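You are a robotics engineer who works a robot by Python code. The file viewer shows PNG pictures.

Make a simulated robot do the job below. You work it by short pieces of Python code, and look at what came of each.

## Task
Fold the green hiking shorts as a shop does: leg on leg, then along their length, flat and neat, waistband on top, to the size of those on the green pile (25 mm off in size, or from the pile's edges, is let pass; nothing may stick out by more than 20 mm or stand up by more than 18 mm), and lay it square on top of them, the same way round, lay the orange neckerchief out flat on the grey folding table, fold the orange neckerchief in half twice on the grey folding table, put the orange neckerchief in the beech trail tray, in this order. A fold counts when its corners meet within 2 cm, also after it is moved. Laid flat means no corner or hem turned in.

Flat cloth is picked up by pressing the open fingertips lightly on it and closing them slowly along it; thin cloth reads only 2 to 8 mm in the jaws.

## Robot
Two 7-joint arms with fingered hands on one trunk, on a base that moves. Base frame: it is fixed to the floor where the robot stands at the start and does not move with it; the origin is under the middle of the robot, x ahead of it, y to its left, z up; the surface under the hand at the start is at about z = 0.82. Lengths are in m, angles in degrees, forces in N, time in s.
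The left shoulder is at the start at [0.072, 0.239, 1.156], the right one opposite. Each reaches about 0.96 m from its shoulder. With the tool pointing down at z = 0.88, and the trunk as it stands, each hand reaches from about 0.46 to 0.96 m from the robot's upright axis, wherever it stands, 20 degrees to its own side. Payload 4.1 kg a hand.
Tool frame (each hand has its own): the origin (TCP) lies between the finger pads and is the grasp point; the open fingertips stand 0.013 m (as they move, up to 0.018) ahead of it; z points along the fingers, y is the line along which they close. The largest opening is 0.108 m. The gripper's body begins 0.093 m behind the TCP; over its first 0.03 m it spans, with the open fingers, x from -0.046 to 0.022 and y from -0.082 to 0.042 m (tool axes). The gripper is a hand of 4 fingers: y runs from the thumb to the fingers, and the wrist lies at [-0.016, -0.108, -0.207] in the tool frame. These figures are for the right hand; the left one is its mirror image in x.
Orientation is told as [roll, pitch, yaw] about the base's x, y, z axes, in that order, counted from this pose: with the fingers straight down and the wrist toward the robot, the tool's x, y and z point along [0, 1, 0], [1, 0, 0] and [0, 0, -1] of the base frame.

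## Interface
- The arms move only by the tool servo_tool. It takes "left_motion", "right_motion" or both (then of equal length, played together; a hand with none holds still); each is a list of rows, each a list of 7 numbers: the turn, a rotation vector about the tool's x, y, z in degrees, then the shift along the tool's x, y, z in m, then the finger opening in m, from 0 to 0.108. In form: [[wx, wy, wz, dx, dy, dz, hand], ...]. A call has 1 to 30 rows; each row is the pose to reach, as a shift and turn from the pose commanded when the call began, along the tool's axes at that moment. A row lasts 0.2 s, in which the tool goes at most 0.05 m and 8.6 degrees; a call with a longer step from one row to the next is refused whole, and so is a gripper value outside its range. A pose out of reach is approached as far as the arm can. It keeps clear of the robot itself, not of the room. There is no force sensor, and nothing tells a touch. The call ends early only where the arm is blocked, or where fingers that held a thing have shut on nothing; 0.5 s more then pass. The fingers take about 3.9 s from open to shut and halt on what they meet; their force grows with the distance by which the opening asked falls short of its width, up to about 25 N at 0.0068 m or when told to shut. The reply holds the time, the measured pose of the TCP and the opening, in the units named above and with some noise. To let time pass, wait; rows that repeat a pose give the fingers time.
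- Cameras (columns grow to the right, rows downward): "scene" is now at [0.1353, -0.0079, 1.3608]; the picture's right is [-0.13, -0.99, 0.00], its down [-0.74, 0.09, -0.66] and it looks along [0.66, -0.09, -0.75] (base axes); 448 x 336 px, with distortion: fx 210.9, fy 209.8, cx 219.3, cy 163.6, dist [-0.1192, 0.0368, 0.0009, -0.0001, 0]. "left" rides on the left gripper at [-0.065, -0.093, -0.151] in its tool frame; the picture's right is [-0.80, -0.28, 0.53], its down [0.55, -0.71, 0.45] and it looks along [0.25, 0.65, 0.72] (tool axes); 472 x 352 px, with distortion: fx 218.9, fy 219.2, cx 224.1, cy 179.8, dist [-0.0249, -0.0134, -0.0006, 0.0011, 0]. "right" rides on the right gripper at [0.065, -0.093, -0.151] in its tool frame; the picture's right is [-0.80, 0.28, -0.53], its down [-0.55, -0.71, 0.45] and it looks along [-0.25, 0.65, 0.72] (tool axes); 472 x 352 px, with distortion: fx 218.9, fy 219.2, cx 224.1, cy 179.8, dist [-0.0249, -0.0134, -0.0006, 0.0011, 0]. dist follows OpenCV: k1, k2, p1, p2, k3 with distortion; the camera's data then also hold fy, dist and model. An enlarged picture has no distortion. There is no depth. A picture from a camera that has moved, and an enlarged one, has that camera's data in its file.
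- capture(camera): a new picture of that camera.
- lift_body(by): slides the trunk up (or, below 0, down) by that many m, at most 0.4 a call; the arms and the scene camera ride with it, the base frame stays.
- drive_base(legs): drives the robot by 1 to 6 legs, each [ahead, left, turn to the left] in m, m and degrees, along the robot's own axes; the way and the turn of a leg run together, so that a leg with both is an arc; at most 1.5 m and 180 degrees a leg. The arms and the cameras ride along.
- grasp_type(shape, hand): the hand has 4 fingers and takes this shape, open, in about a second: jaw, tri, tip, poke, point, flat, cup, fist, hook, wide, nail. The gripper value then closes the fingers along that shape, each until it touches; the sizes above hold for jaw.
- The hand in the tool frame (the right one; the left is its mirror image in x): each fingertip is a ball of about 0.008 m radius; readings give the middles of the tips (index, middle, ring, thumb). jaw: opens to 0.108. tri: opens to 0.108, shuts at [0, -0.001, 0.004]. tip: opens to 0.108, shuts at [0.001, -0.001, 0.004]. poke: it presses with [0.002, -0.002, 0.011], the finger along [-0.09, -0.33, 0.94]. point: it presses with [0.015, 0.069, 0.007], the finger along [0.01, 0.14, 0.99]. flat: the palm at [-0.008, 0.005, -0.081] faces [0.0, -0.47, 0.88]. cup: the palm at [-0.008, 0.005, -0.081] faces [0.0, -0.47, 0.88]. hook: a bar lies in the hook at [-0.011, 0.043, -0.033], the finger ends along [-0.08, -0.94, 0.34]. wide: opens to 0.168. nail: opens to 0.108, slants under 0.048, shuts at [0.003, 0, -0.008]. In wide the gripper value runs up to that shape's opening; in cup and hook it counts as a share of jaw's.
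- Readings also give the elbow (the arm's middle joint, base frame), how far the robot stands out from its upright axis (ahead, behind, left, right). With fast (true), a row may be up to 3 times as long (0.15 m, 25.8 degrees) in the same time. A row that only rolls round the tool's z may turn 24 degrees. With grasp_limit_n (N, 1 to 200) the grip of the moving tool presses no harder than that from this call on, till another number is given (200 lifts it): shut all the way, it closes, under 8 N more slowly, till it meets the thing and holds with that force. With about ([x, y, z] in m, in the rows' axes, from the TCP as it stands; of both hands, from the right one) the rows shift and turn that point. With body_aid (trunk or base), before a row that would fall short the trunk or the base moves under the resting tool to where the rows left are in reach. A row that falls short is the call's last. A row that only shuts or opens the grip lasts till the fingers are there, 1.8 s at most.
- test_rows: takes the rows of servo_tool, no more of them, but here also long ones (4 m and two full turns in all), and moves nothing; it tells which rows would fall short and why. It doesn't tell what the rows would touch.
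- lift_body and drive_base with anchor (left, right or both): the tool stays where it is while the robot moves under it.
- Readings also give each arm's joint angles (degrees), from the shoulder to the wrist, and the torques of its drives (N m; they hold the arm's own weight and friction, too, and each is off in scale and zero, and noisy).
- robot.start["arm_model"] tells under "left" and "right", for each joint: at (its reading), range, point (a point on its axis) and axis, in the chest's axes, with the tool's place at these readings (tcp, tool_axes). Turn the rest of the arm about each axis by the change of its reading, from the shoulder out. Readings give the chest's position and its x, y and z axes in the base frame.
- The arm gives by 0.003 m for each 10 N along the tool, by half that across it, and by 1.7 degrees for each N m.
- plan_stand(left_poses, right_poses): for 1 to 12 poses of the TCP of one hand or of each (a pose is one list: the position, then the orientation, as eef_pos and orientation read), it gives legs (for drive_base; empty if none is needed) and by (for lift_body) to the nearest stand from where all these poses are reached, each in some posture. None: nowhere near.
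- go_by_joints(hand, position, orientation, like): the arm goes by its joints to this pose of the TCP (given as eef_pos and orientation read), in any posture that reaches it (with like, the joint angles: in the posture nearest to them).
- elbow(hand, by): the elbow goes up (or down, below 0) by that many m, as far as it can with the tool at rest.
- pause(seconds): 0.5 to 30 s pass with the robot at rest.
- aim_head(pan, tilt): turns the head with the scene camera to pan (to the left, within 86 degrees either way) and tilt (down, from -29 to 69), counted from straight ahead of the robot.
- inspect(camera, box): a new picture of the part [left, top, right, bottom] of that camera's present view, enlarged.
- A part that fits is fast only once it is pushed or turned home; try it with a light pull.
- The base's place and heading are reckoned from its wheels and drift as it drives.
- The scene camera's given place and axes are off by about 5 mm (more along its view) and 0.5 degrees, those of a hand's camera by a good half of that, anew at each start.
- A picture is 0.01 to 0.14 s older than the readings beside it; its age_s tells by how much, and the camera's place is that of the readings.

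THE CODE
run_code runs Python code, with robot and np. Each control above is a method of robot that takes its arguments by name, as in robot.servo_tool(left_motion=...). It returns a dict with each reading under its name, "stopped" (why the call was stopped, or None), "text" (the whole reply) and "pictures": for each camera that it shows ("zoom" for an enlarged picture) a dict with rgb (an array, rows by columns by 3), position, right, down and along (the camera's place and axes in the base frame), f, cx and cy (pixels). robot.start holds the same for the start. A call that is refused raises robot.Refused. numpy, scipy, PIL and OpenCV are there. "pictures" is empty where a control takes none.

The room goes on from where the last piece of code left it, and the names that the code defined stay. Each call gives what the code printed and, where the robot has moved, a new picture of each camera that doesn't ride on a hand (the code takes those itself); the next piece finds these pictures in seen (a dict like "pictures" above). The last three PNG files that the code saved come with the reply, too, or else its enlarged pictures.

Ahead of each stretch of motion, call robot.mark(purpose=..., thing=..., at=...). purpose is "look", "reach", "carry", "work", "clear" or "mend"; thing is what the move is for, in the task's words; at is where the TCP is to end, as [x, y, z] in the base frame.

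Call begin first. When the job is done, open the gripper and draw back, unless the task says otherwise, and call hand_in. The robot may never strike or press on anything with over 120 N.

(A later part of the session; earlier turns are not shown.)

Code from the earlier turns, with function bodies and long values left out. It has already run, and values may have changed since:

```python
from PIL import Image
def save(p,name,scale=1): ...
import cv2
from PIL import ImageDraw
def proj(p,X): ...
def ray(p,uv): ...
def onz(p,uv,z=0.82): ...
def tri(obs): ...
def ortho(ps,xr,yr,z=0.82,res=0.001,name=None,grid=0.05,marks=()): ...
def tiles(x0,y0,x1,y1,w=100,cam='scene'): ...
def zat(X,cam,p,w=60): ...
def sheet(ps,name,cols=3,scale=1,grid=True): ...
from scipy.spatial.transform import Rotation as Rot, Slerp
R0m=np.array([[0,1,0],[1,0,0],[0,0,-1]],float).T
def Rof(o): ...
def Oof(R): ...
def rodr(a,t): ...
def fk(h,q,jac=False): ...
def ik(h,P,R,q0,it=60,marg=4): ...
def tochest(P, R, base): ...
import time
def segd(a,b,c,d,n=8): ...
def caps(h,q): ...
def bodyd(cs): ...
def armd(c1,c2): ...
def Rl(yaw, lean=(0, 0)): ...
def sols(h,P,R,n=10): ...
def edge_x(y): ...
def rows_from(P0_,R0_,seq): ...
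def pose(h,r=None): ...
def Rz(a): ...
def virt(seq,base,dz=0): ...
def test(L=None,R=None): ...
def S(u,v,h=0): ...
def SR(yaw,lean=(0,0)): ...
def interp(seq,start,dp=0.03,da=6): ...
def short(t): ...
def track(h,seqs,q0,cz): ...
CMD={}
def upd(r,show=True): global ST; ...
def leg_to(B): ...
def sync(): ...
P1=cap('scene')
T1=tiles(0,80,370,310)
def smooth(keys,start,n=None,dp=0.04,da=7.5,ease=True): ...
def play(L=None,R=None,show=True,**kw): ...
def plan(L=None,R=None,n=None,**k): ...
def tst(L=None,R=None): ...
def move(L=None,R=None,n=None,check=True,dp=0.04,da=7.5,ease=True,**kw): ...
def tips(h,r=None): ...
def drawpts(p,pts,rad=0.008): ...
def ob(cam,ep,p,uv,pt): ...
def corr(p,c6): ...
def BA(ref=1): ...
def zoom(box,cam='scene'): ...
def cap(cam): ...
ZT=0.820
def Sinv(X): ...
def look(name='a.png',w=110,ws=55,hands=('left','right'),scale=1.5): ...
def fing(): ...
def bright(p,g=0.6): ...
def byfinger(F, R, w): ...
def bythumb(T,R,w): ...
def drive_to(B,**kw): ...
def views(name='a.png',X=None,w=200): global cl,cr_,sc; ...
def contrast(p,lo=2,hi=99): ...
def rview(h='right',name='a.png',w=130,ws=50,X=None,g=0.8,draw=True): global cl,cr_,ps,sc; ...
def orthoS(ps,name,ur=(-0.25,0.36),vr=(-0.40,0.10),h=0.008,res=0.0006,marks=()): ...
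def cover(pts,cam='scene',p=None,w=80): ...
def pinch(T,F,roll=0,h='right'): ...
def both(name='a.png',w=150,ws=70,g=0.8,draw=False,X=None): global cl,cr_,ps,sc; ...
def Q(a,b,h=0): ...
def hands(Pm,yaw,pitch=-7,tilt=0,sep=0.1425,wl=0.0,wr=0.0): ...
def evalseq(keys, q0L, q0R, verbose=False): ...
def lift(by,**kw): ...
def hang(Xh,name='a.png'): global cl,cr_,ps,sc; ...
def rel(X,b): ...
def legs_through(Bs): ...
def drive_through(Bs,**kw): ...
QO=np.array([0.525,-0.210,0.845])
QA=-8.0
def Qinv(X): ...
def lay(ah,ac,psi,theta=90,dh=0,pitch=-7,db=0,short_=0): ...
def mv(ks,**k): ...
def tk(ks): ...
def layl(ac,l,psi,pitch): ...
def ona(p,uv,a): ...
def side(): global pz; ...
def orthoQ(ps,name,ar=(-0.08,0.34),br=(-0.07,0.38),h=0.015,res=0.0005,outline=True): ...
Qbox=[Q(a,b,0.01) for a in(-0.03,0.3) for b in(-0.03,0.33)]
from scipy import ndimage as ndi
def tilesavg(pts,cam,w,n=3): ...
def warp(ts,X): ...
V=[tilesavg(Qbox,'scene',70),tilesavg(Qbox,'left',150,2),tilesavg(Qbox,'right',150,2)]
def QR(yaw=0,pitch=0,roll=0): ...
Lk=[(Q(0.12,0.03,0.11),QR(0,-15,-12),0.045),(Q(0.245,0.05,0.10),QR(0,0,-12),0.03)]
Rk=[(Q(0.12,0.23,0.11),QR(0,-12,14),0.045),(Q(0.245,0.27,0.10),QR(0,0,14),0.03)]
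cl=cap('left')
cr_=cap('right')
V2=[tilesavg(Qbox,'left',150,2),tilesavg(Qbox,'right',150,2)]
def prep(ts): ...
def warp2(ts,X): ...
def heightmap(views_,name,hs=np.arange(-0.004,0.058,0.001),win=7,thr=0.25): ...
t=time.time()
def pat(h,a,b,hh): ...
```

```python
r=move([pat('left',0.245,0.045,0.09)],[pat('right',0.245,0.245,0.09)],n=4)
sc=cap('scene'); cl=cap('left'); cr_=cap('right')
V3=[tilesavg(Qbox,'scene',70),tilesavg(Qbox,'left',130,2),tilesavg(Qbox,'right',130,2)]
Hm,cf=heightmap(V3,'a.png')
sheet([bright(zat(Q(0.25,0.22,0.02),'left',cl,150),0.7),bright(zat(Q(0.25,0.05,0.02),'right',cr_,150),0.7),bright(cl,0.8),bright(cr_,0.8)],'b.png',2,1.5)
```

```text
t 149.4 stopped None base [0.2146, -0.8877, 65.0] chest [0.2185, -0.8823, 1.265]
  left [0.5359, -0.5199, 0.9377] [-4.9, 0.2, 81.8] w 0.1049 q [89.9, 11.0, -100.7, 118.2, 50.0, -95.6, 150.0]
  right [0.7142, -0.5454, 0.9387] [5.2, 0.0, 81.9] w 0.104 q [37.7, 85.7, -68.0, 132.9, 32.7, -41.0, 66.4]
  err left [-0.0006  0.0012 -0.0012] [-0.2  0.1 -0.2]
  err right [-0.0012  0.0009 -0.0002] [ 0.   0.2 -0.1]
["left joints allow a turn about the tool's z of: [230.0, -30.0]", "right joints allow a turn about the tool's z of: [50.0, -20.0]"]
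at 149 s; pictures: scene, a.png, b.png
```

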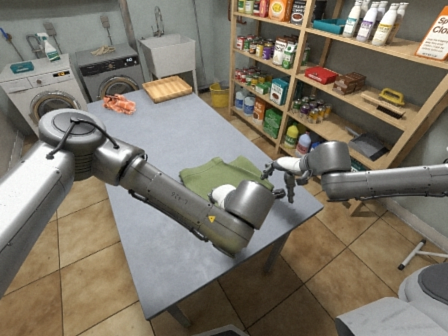

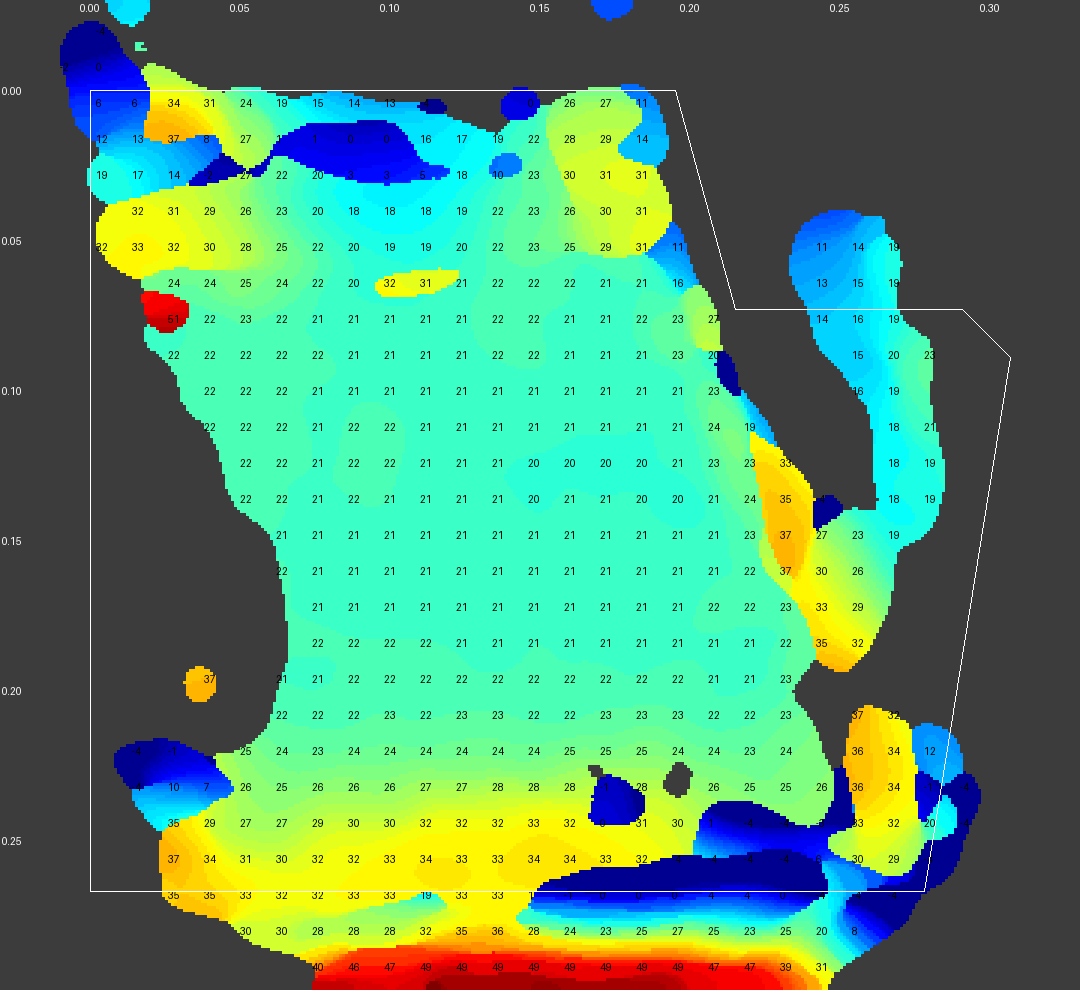

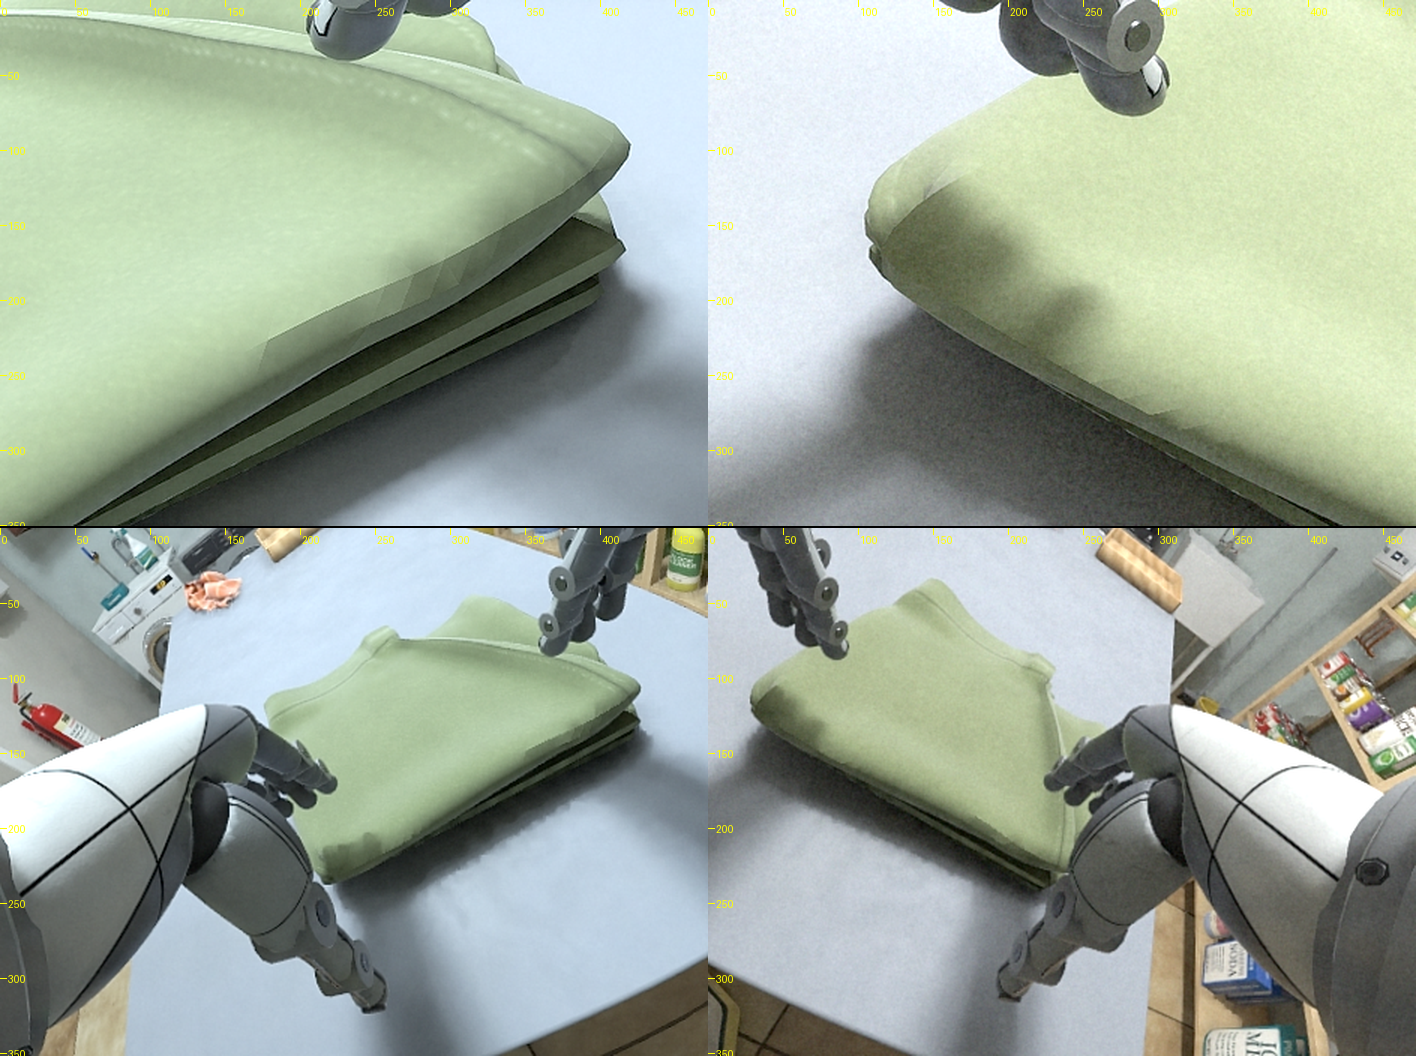

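```python
def pat2(h,a,b,hh,w,yaw=0,dy=0):
    sx=1 if h=='right' else -1; R=QR(yaw,0,4*sx)
    return (Q(a,b,hh)-R@np.array([-0.004*sx,dy,0.003]),R,w)
Lp=[(0.032,0.022,0.0125,0.015,0,0),(0.125,0.02,0.018,0.04,0,0),(0.205,0.02,0.018,0.04,0,0),(0.232,0.02,0.018,0.04,0,0)]
Rp=[(0.255,0.125,0.018,0.06,0,0.037),(0.255,0.182,0.018,0.06,0,0.037),(0.20,0.257,0.018,0.04,15,0),(0.172,0.248,0.018,0.04,18,0),(0.112,0.222,0.018,0.04,22,0),(0.034,0.174,0.0125,0.015,0,0)]
Lq=[];Rq=[]; cur={h:CMD[h] for h in CMD}
for i in range(6):
    nh={0:9,1:4,2:4,3:2,4:3,5:4}[i]
    for h,pl,out in(('left',Lp,Lq),('right',Rp,Rq)):
        if i<len(pl):
            a,b,hh,w,yaw,dy=pl[i]; top=pat2(h,a,b,0.055,w,yaw,dy); mid=pat2(h,a,b,0.032,w,yaw,dy); low=pat2(h,a,b,hh,w,yaw,dy)
            seg=smooth([top],cur[h],n=nh)+[mid,low,low,mid,top]
        else:
            tgt=(Q(0.20-0.03*(i-4),-0.06-0.04*(i-4),0.10+0.02*(i-4)),QR(-5*(i-3),0,-8),0.04); seg=smooth([tgt],cur[h],n=nh+5)
        out+=seg; cur[h]=seg[-1]
print(len(Lq),tst(Lq,Rq))
r=play(Lq,Rq)
r=move(None,[(Q(0.10,0.30,0.12),QR(10,0,15),0.04)],n=6)
sc=cap('scene'); cl=cap('left'); cr_=cap('right')
V4=[tilesavg(Qbox,'scene',70),tilesavg(Qbox,'left',130,2),tilesavg(Qbox,'right',130,2)]
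Hm,cf=heightmap(V4,'a.png'); orthoQ([sc]+V4[0],'c.png',h=0.022)
sheet([bright(zat(Q(0.15,0.15,0.02),'scene',sc,120),0.8),bright(zat(Q(0.1,0.28,0.02),'right',cr_,150),0.7),bright(cl,0.8),bright(cr_,0.8)],'b.png',2,1.5)
```

```text
56 every row is in reach
t 162.4 stopped None base [0.2146, -0.8877, 65.0] chest [0.2169, -0.8802, 1.2645]
  left [0.4015, -0.3645, 0.9649] [-8.0, 0.2, 72.1] w 0.0399 q [87.8, 46.1, -108.8, 131.3, 31.8, -73.9, 131.7]
  right [0.6879, -0.2674, 0.9045] [4.0, -0.1, 81.9] w 0.0142 q [63.7, 48.2, -78.4, 89.0, 49.2, -43.8, 54.7]
  err left [-0.0008 -0.0001 -0.0001] [-0.2  0.1  0.1]
  err right [-0.0009 -0.      0.0012] [ 0.1 -0.  -0.1]
["left joints allow a turn about the tool's z of: [360.0, -60.0]", "right joints allow a turn about the tool's z of: [120.0, -20.0]"]
t 164.1 stopped None base [0.2146, -0.8877, 65.0] chest [0.2178, -0.8807, 1.2651]
  left [0.4022, -0.3647, 0.9647] [-8.0, 0.2, 72.1] w 0.0399 q [87.7, 46.1, -108.8, 131.2, 31.7, -73.8, 131.7]
  right [0.8073, -0.3507, 0.9653] [15.2, -0.1, 92.0] w 0.037 q [64.3, 65.2, -71.6, 85.8, 99.7, -39.3, 5.0]
  err right [-0.0009  0.0001  0.0003] [0.1 0.2 0. ]
["right joints allow a turn about the tool's z of: [150.0, -60.0]"]
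at 164 s; pictures: scene, a.png, c.png, b.png
```

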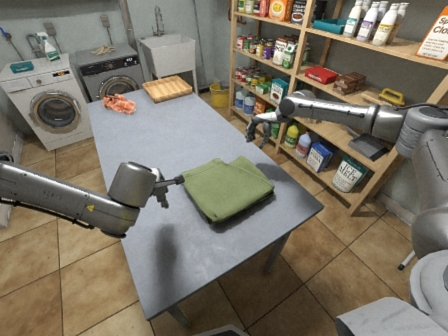

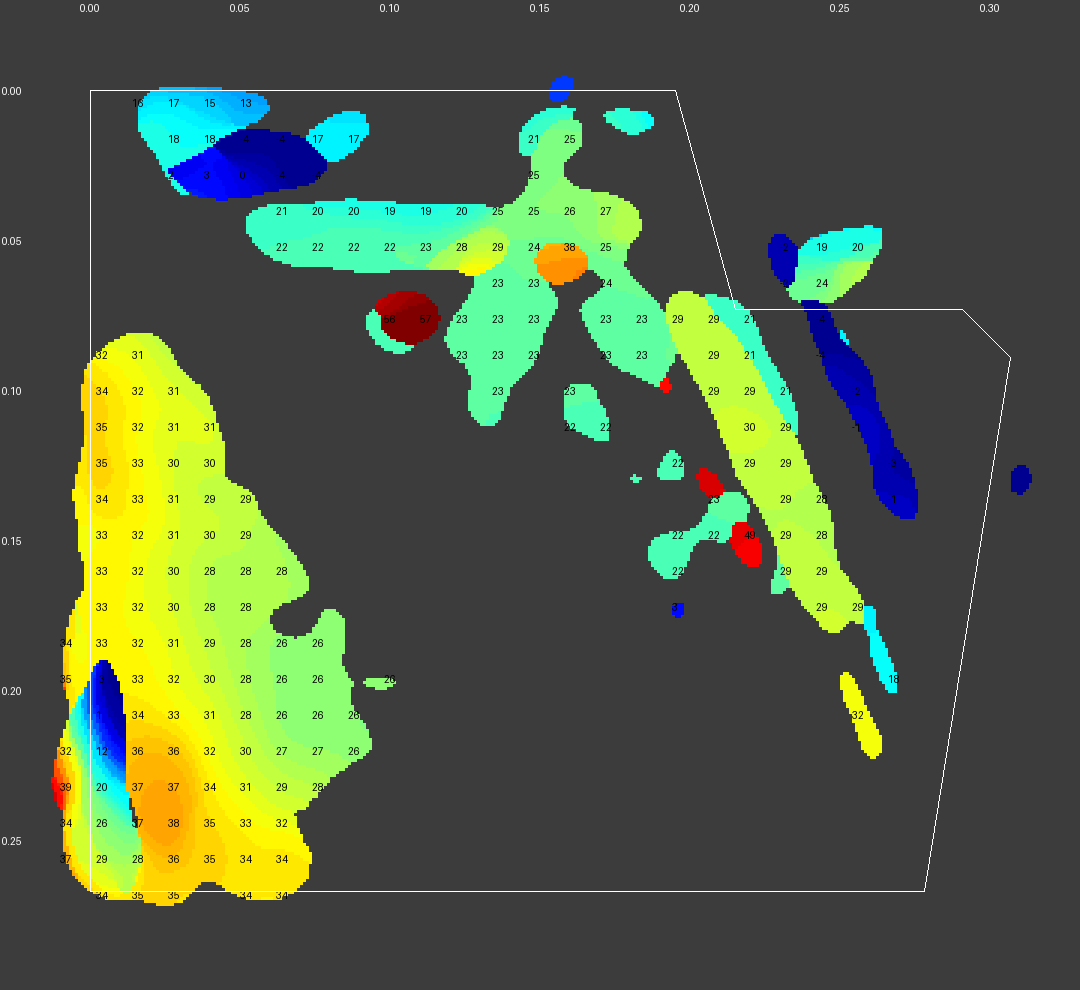

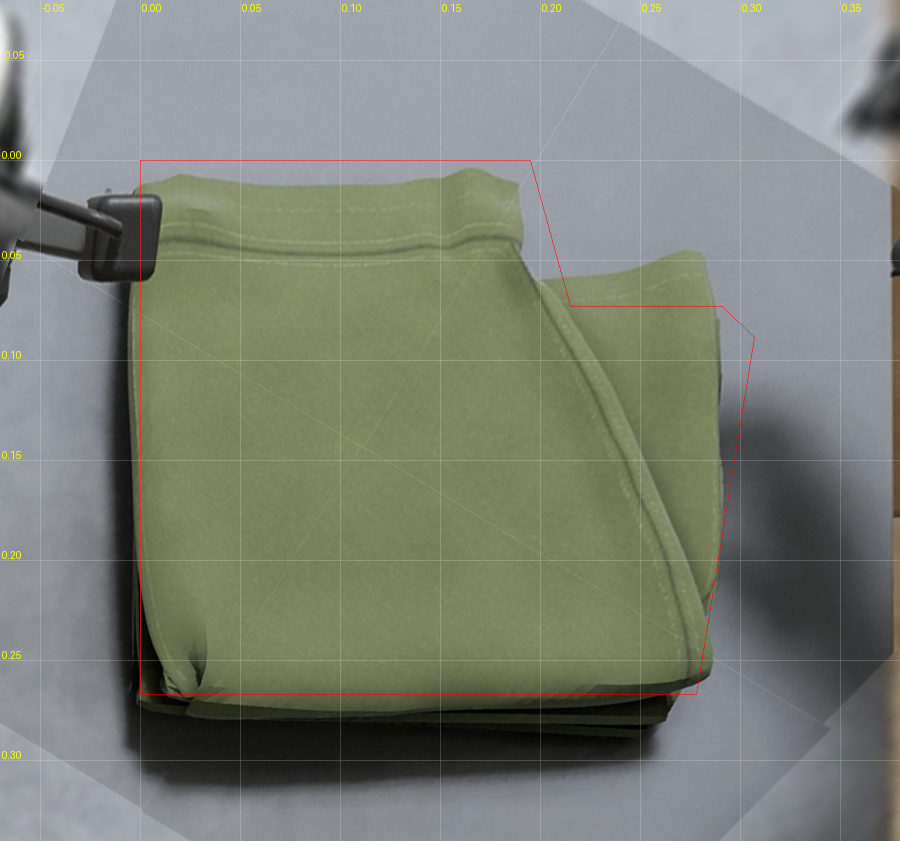

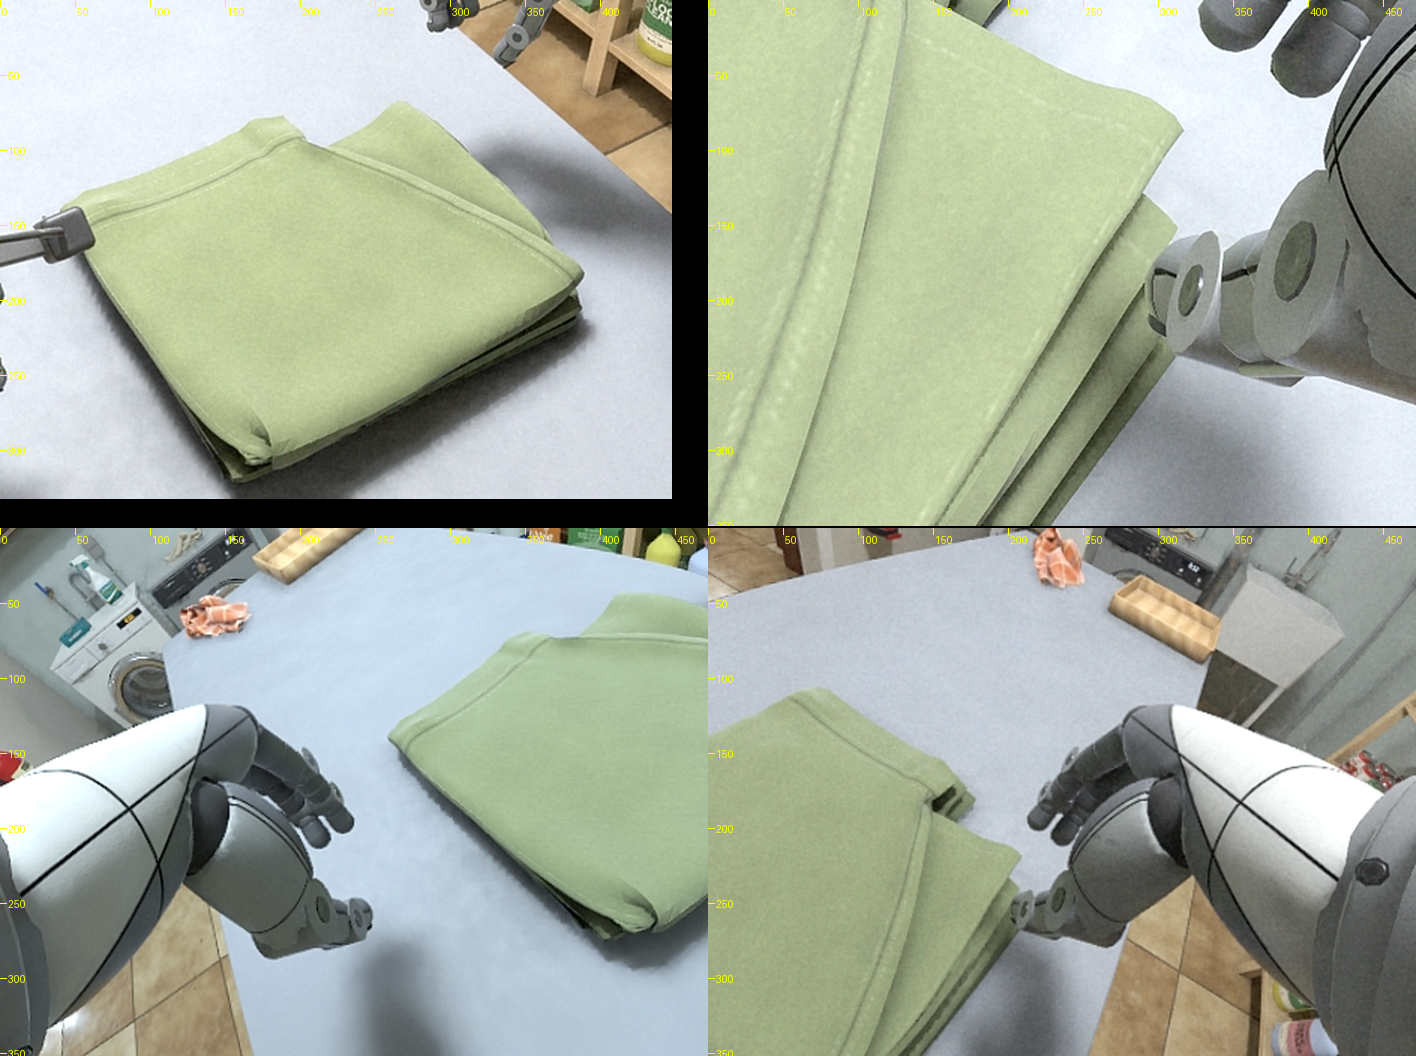

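```python
robot.mark(purpose='reach',thing='orange neckerchief',at=[0.6,0.5,0.9])
print('corner now',onz(sc,(148,320),ZT))
r=upd(robot.aim_head(pan=18,tilt=52),False)
r=drive_through([(-0.165,-0.66,24),(0.02,0.32,-9)])
sc=cap('scene'); cl=cap('left'); cr_=cap('right')
ortho([sc],(0.25,1.2),(-0.4,0.9),z=ZT,name='a.png'); sheet([cl,cr_],'b.png',2,1.5)
```

```text
corner now [ 0.1957 -0.5819  0.82  ]
[[-0.11356028184657162, 0.43775253305731326, -41.0], [0.3156782197178683, 0.9606923704052818, -33.0]]
t 173.3 stopped None base [0.0597, 0.3012, -11.3] chest [0.0631, 0.3016, 1.2651]
  left [0.6078, 0.2422, 0.9646] [-8.0, 0.2, -4.4] w 0.0399 q [87.7, 46.1, -108.8, 131.3, 31.7, -73.8, 131.7]
  right [0.7157, -0.1489, 0.9654] [15.1, 0.0, 15.4] w 0.037 q [64.4, 65.1, -71.6, 85.8, 99.6, -39.4, 5.1]
at 173 s; pictures: scene, a.png, b.png
```

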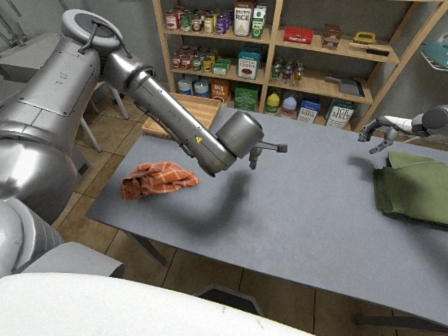

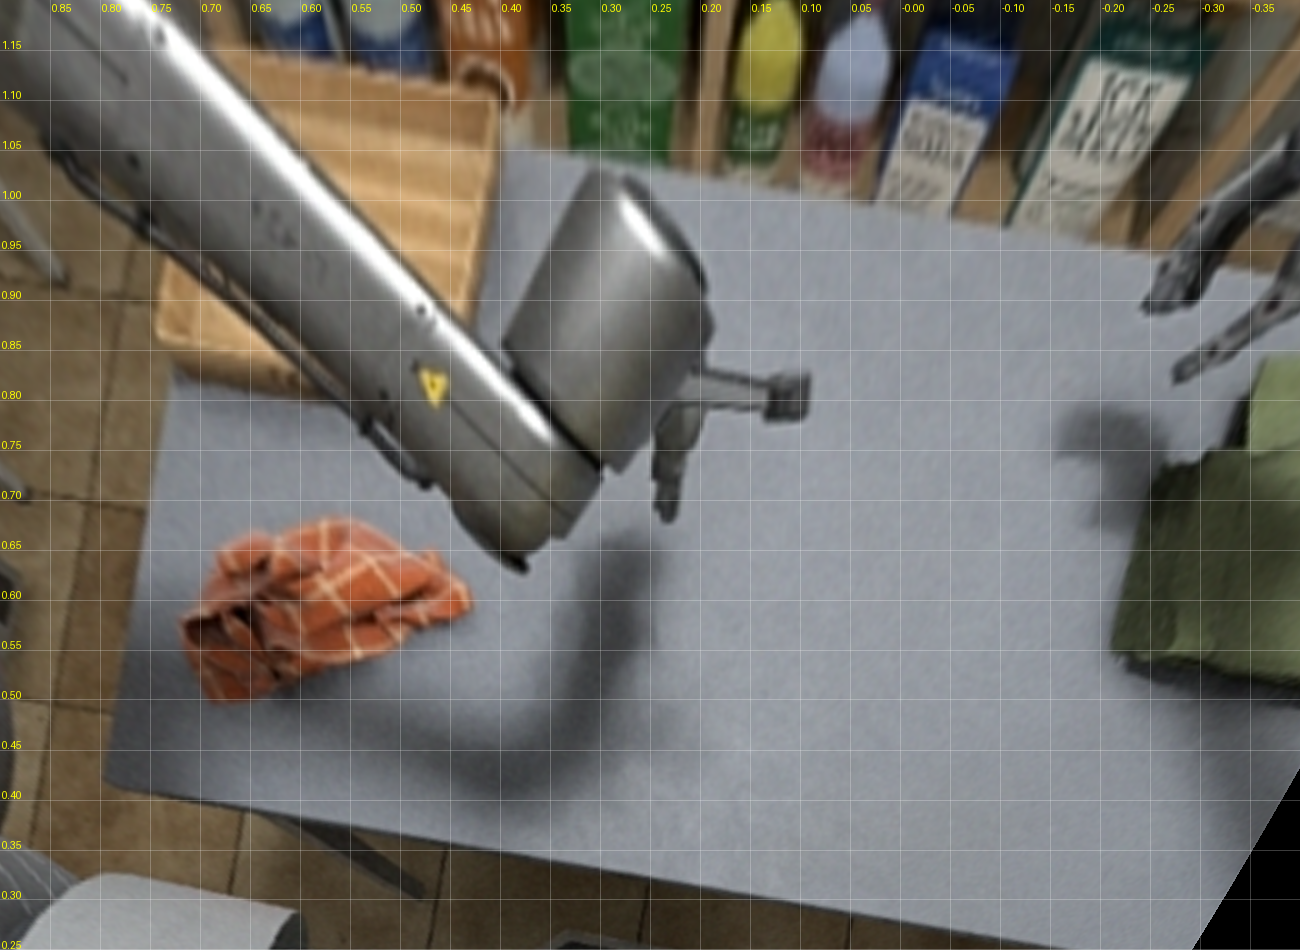

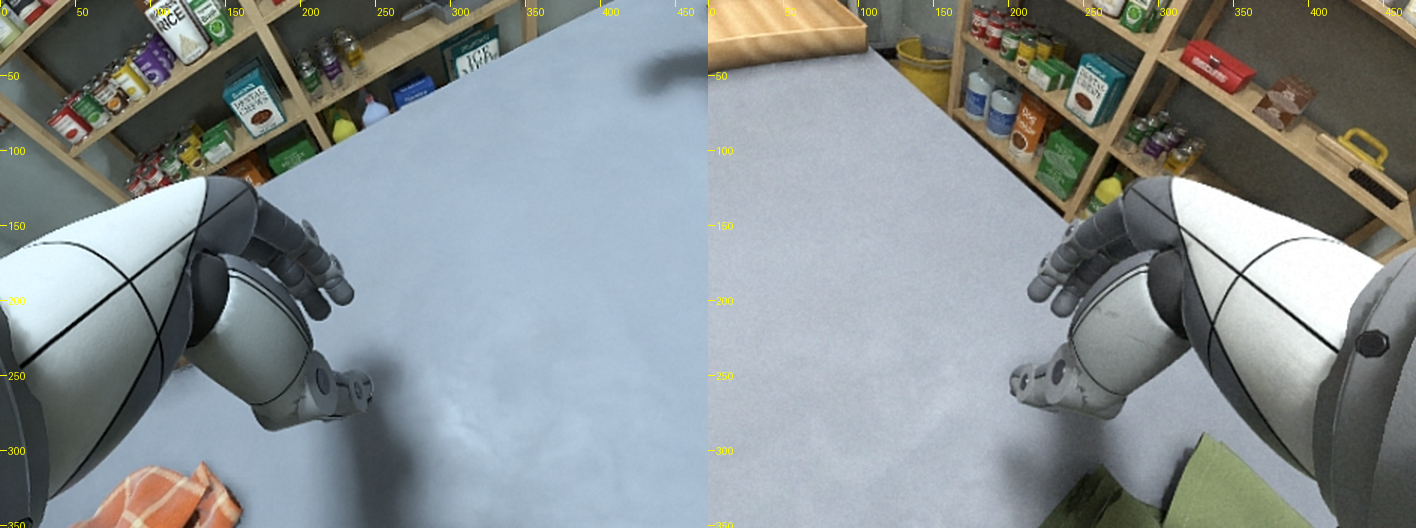

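```python
NB=[[x,y,0.83] for x in(0.48,0.70) for y in(0.41,0.74)]
TN=tiles(115,155,205,205,w=40)
ortho([sc]+TN,(0.46,0.72),(0.39,0.76),z=0.83,res=0.0003,name='a.png',grid=0.02)
ortho([P1]+T1,(0.49,0.75),(0.37,0.74),z=0.83,res=0.0003,name='b.png',grid=0.02)
zl=[zat([0.61,0.46,0.83],'left',cl,80),zat([0.63,0.53,0.83],'left',cl,80)]; sheet(zl,'c.png',2,1.5)
```

```text
at 173 s; pictures: a.png, b.png, c.png
```

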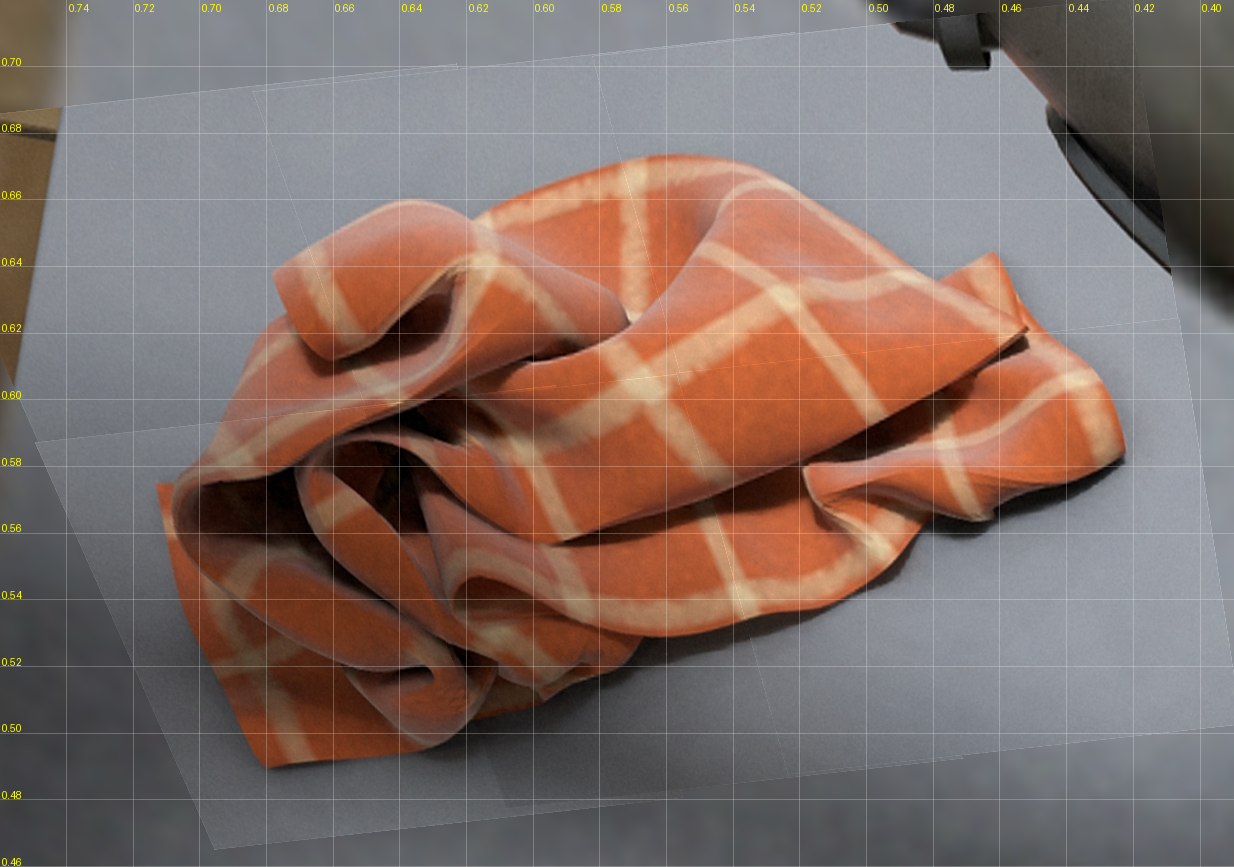

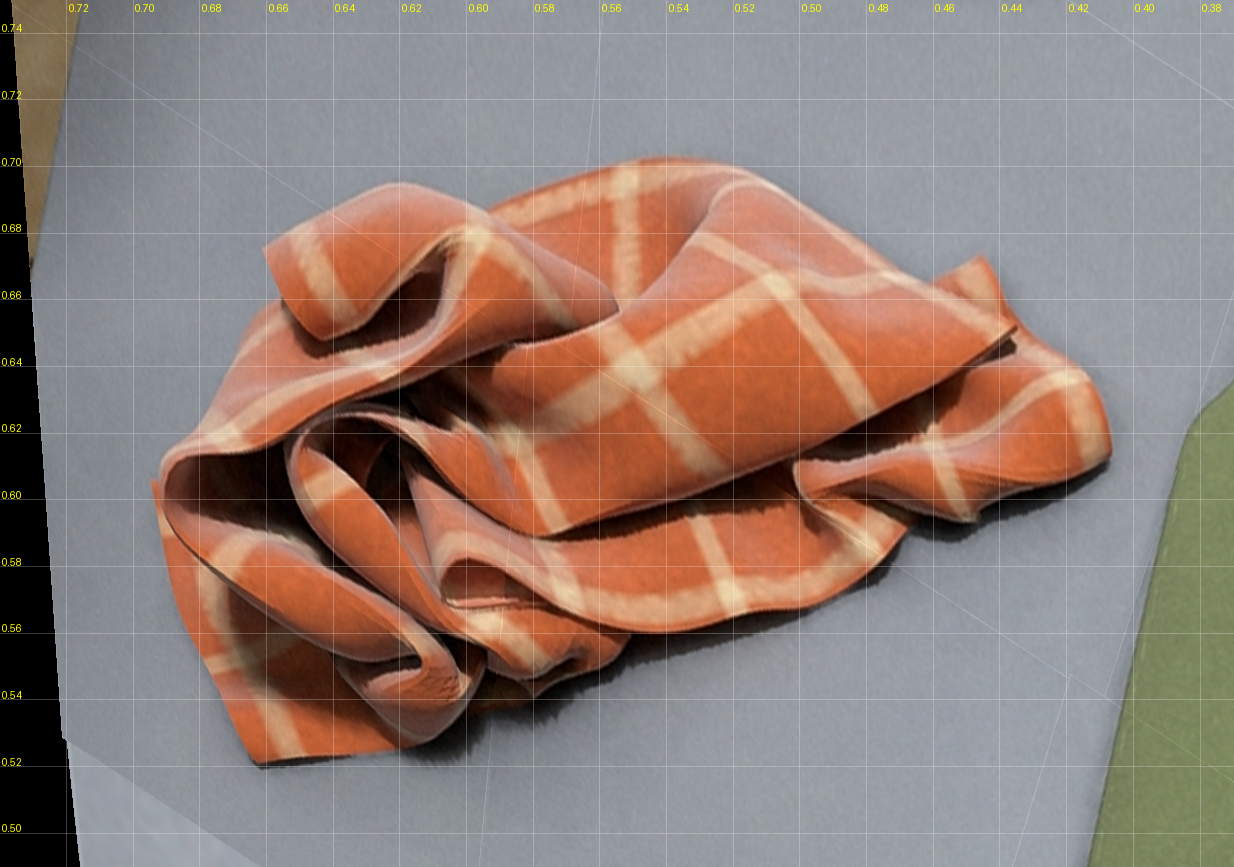

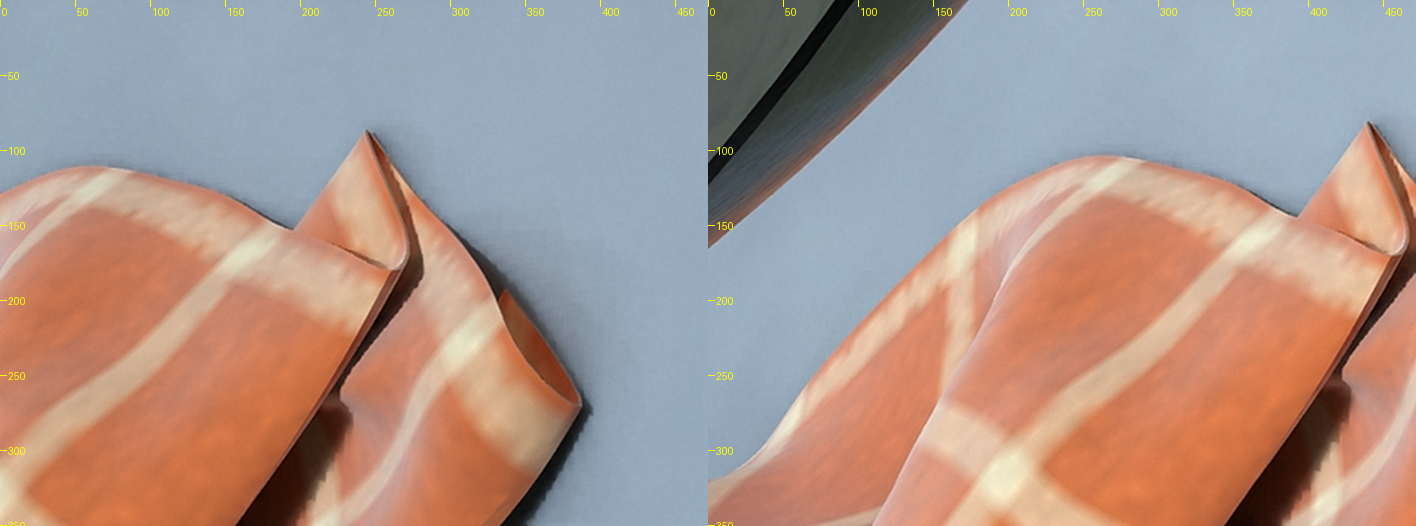

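```python
for h in('left','right'):
    upd(robot.grasp_type(shape='tip',hand=h),False); CMD[h]=(CMD[h][0],CMD[h][1],0.102)
def TR(yaw=0,pitch=0,roll=0): return Rz(yaw)@Rot.from_euler('y',-pitch,degrees=True).as_matrix()@Rot.from_euler('x',roll,degrees=True).as_matrix()@R0m
robot.mark(purpose='reach',thing='orange neckerchief',at=[0.62,0.665,0.86])
Lk=[(np.array([0.60,0.50,0.98]),TR(-8,0,-8),0.06),(np.array([0.60,0.70,0.96]),TR(-10,0,-8),0.045)]
r=move(Lk,None)
sc=cap('scene'); cl=cap('left')
C1=np.array([0.62,0.665,0.85])
pz=[zat(C1,'scene',sc,36),zat(C1,'left',cl,80),zat([0.58,0.58,0.84],'left',cl,240),cl]
sheet(pz,'a.png',2,1.6)
```

```text
t 179.0 stopped None base [0.0597, 0.3012, -11.3] chest [0.0618, 0.3036, 1.2655]
  left [0.6001, 0.7003, 0.9594] [-8.0, -0.1, -10.1] w 0.0455 q [69.9, 111.0, -118.8, 123.6, 8.4, -11.4, 97.2]
  right [0.7157, -0.1476, 0.966] [15.0, 0.0, 15.4] w 0.1049 q [64.4, 64.9, -71.6, 85.4, 99.7, -39.5, 4.9]
  err left [ 0.0001  0.0003 -0.0006] [-0.  -0.1 -0.1]
["left joints allow a turn about the tool's z of: [350.0, -120.0]"]
at 179 s; pictures: scene, a.png
```

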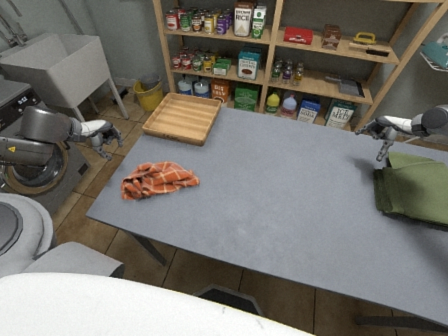

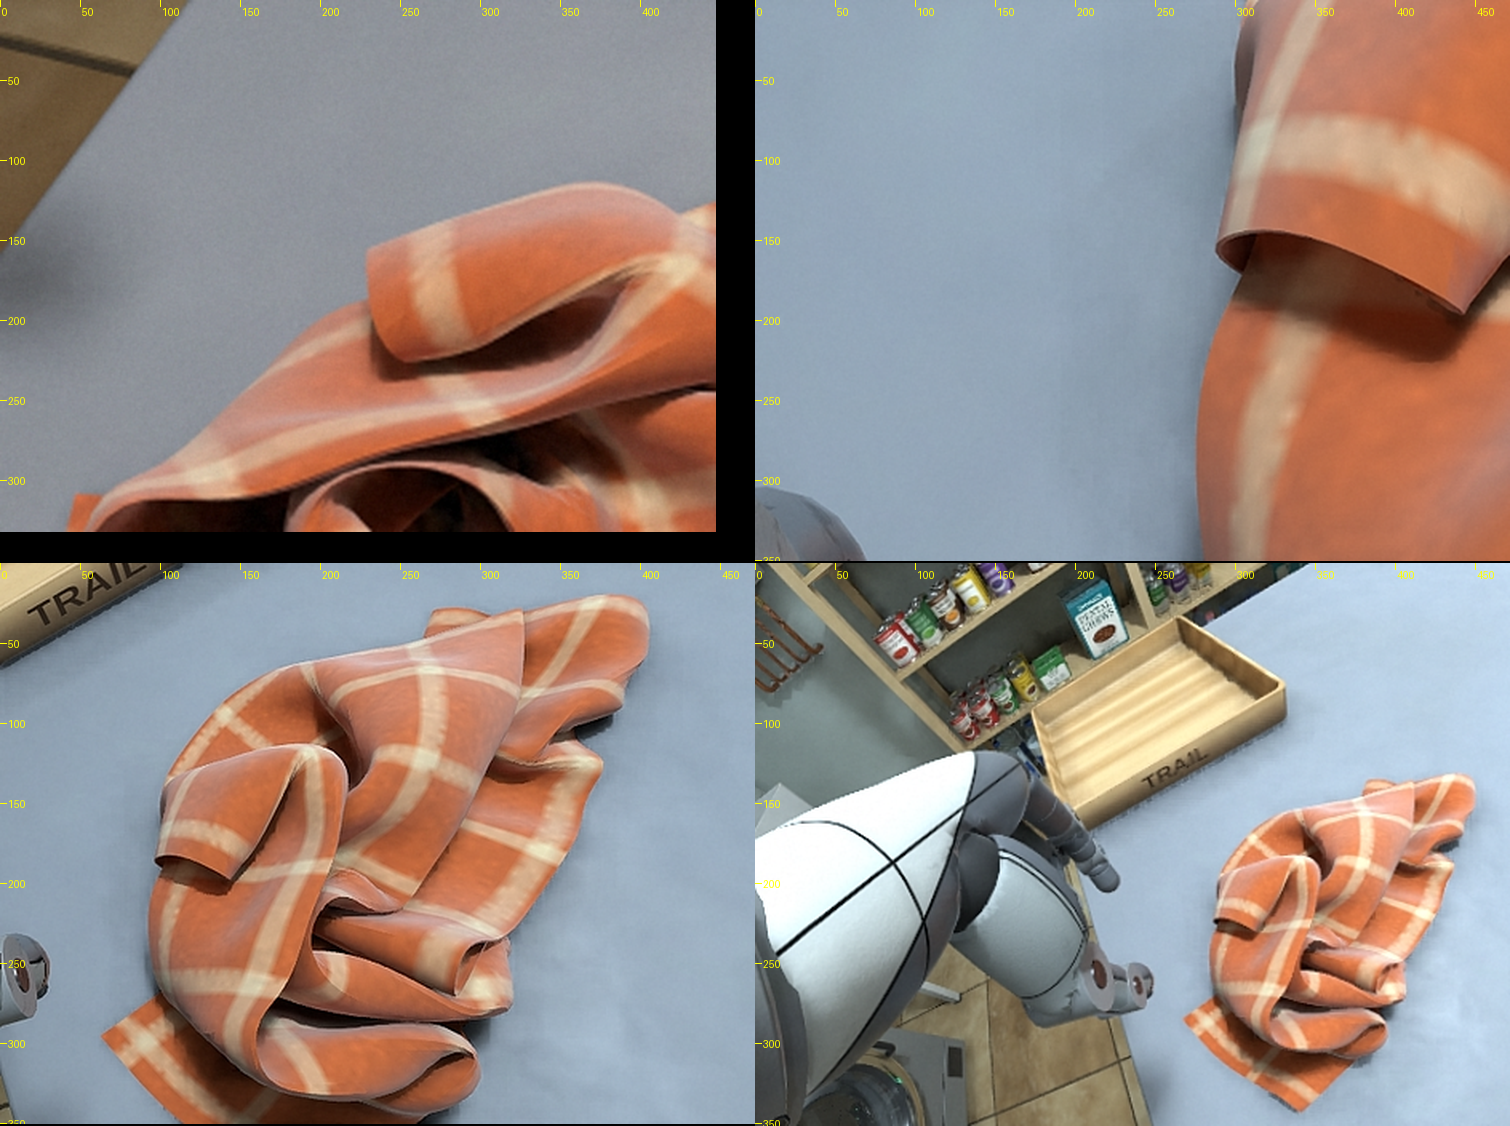

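```python
pz=[zoom([255,262,345,330],'left'),zoom([300,284,390,352],'left'),zat([0.53,0.69,0.825],'scene',sc,36),zoom([360,115,460,190],'left')]
sheet([bright(p,0.8) for p in pz],'a.png',2,1.6)
ortho([cl]+tiles(255,120,460,352,w=90,cam='left'),(0.46,0.72),(0.39,0.76),z=0.822,res=0.0003,name='b.png',grid=0.02)
```

```text
at 179 s; pictures: a.png, b.png
```

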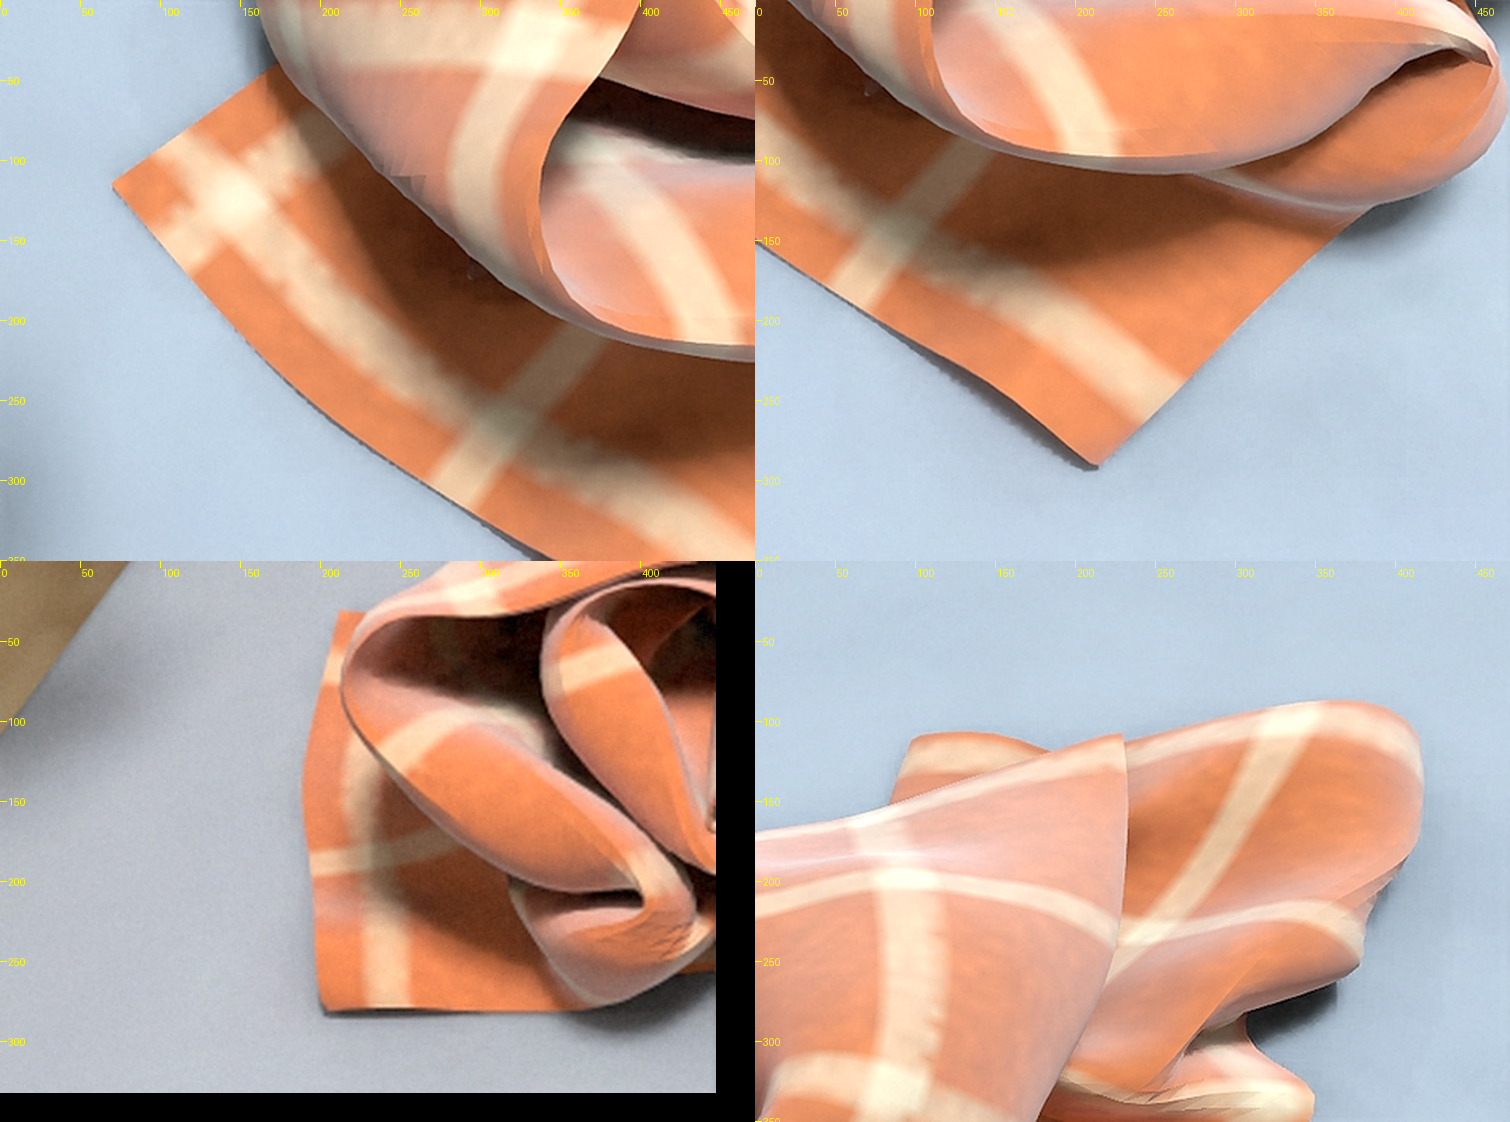

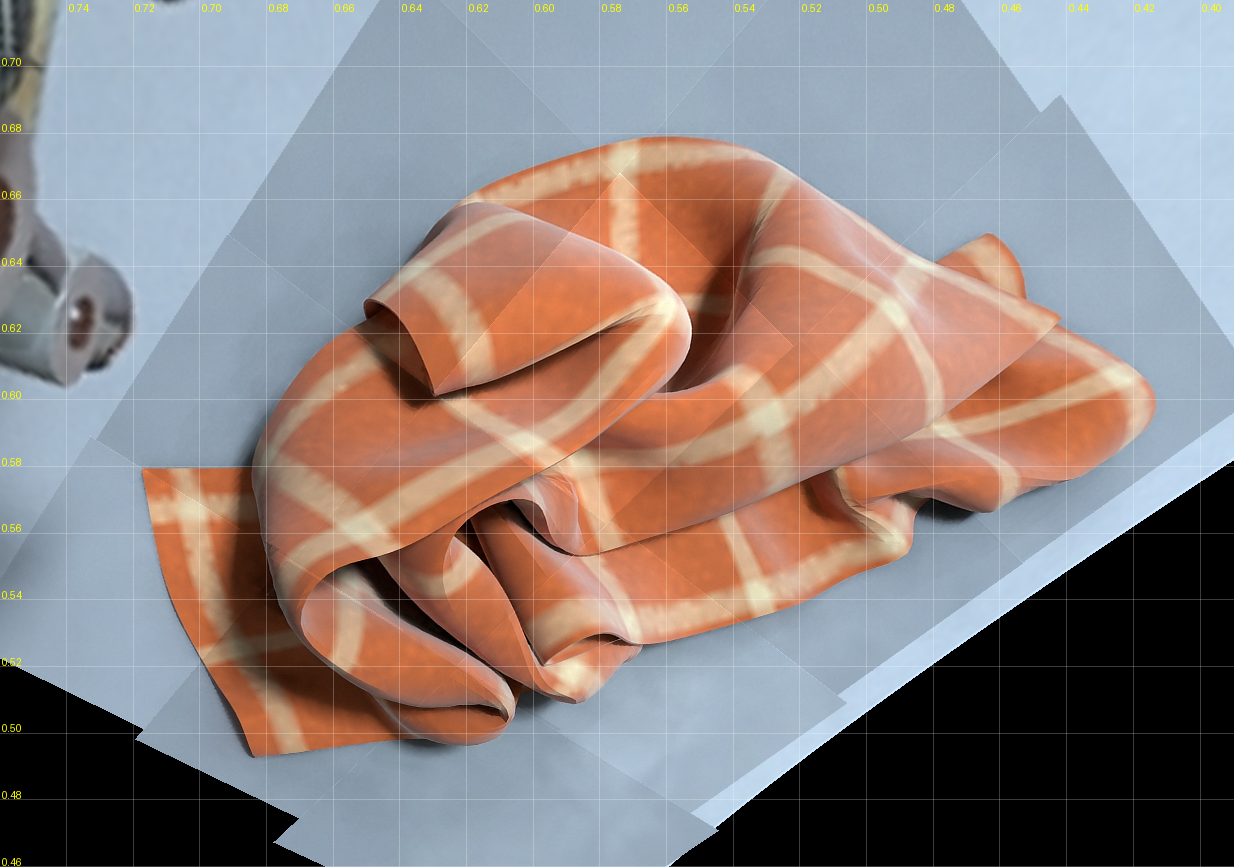

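```python
import inspect as _i
sc=cap('scene'); cl=cap('left'); cr_=cap('right')
sheet([sc,cl,cr_],'now.png',2,2)
print(CMD)
```

```text
{'left': (array([0.6 , 0.7 , 0.96]), array([[ 0.172 ,  0.9848, -0.0242],
       [ 0.9752, -0.1736, -0.1371],
       [-0.1392,  0.    , -0.9903]]), 0.045), 'right': (array([ 0.7157, -0.1489,  0.9654]), array([[-0.2564,  0.9641, -0.0692],
       [ 0.9308,  0.2656,  0.2512],
       [ 0.2605,  0.    , -0.9655]]), 0.102)}
at 179 s; pictures: now.png
```

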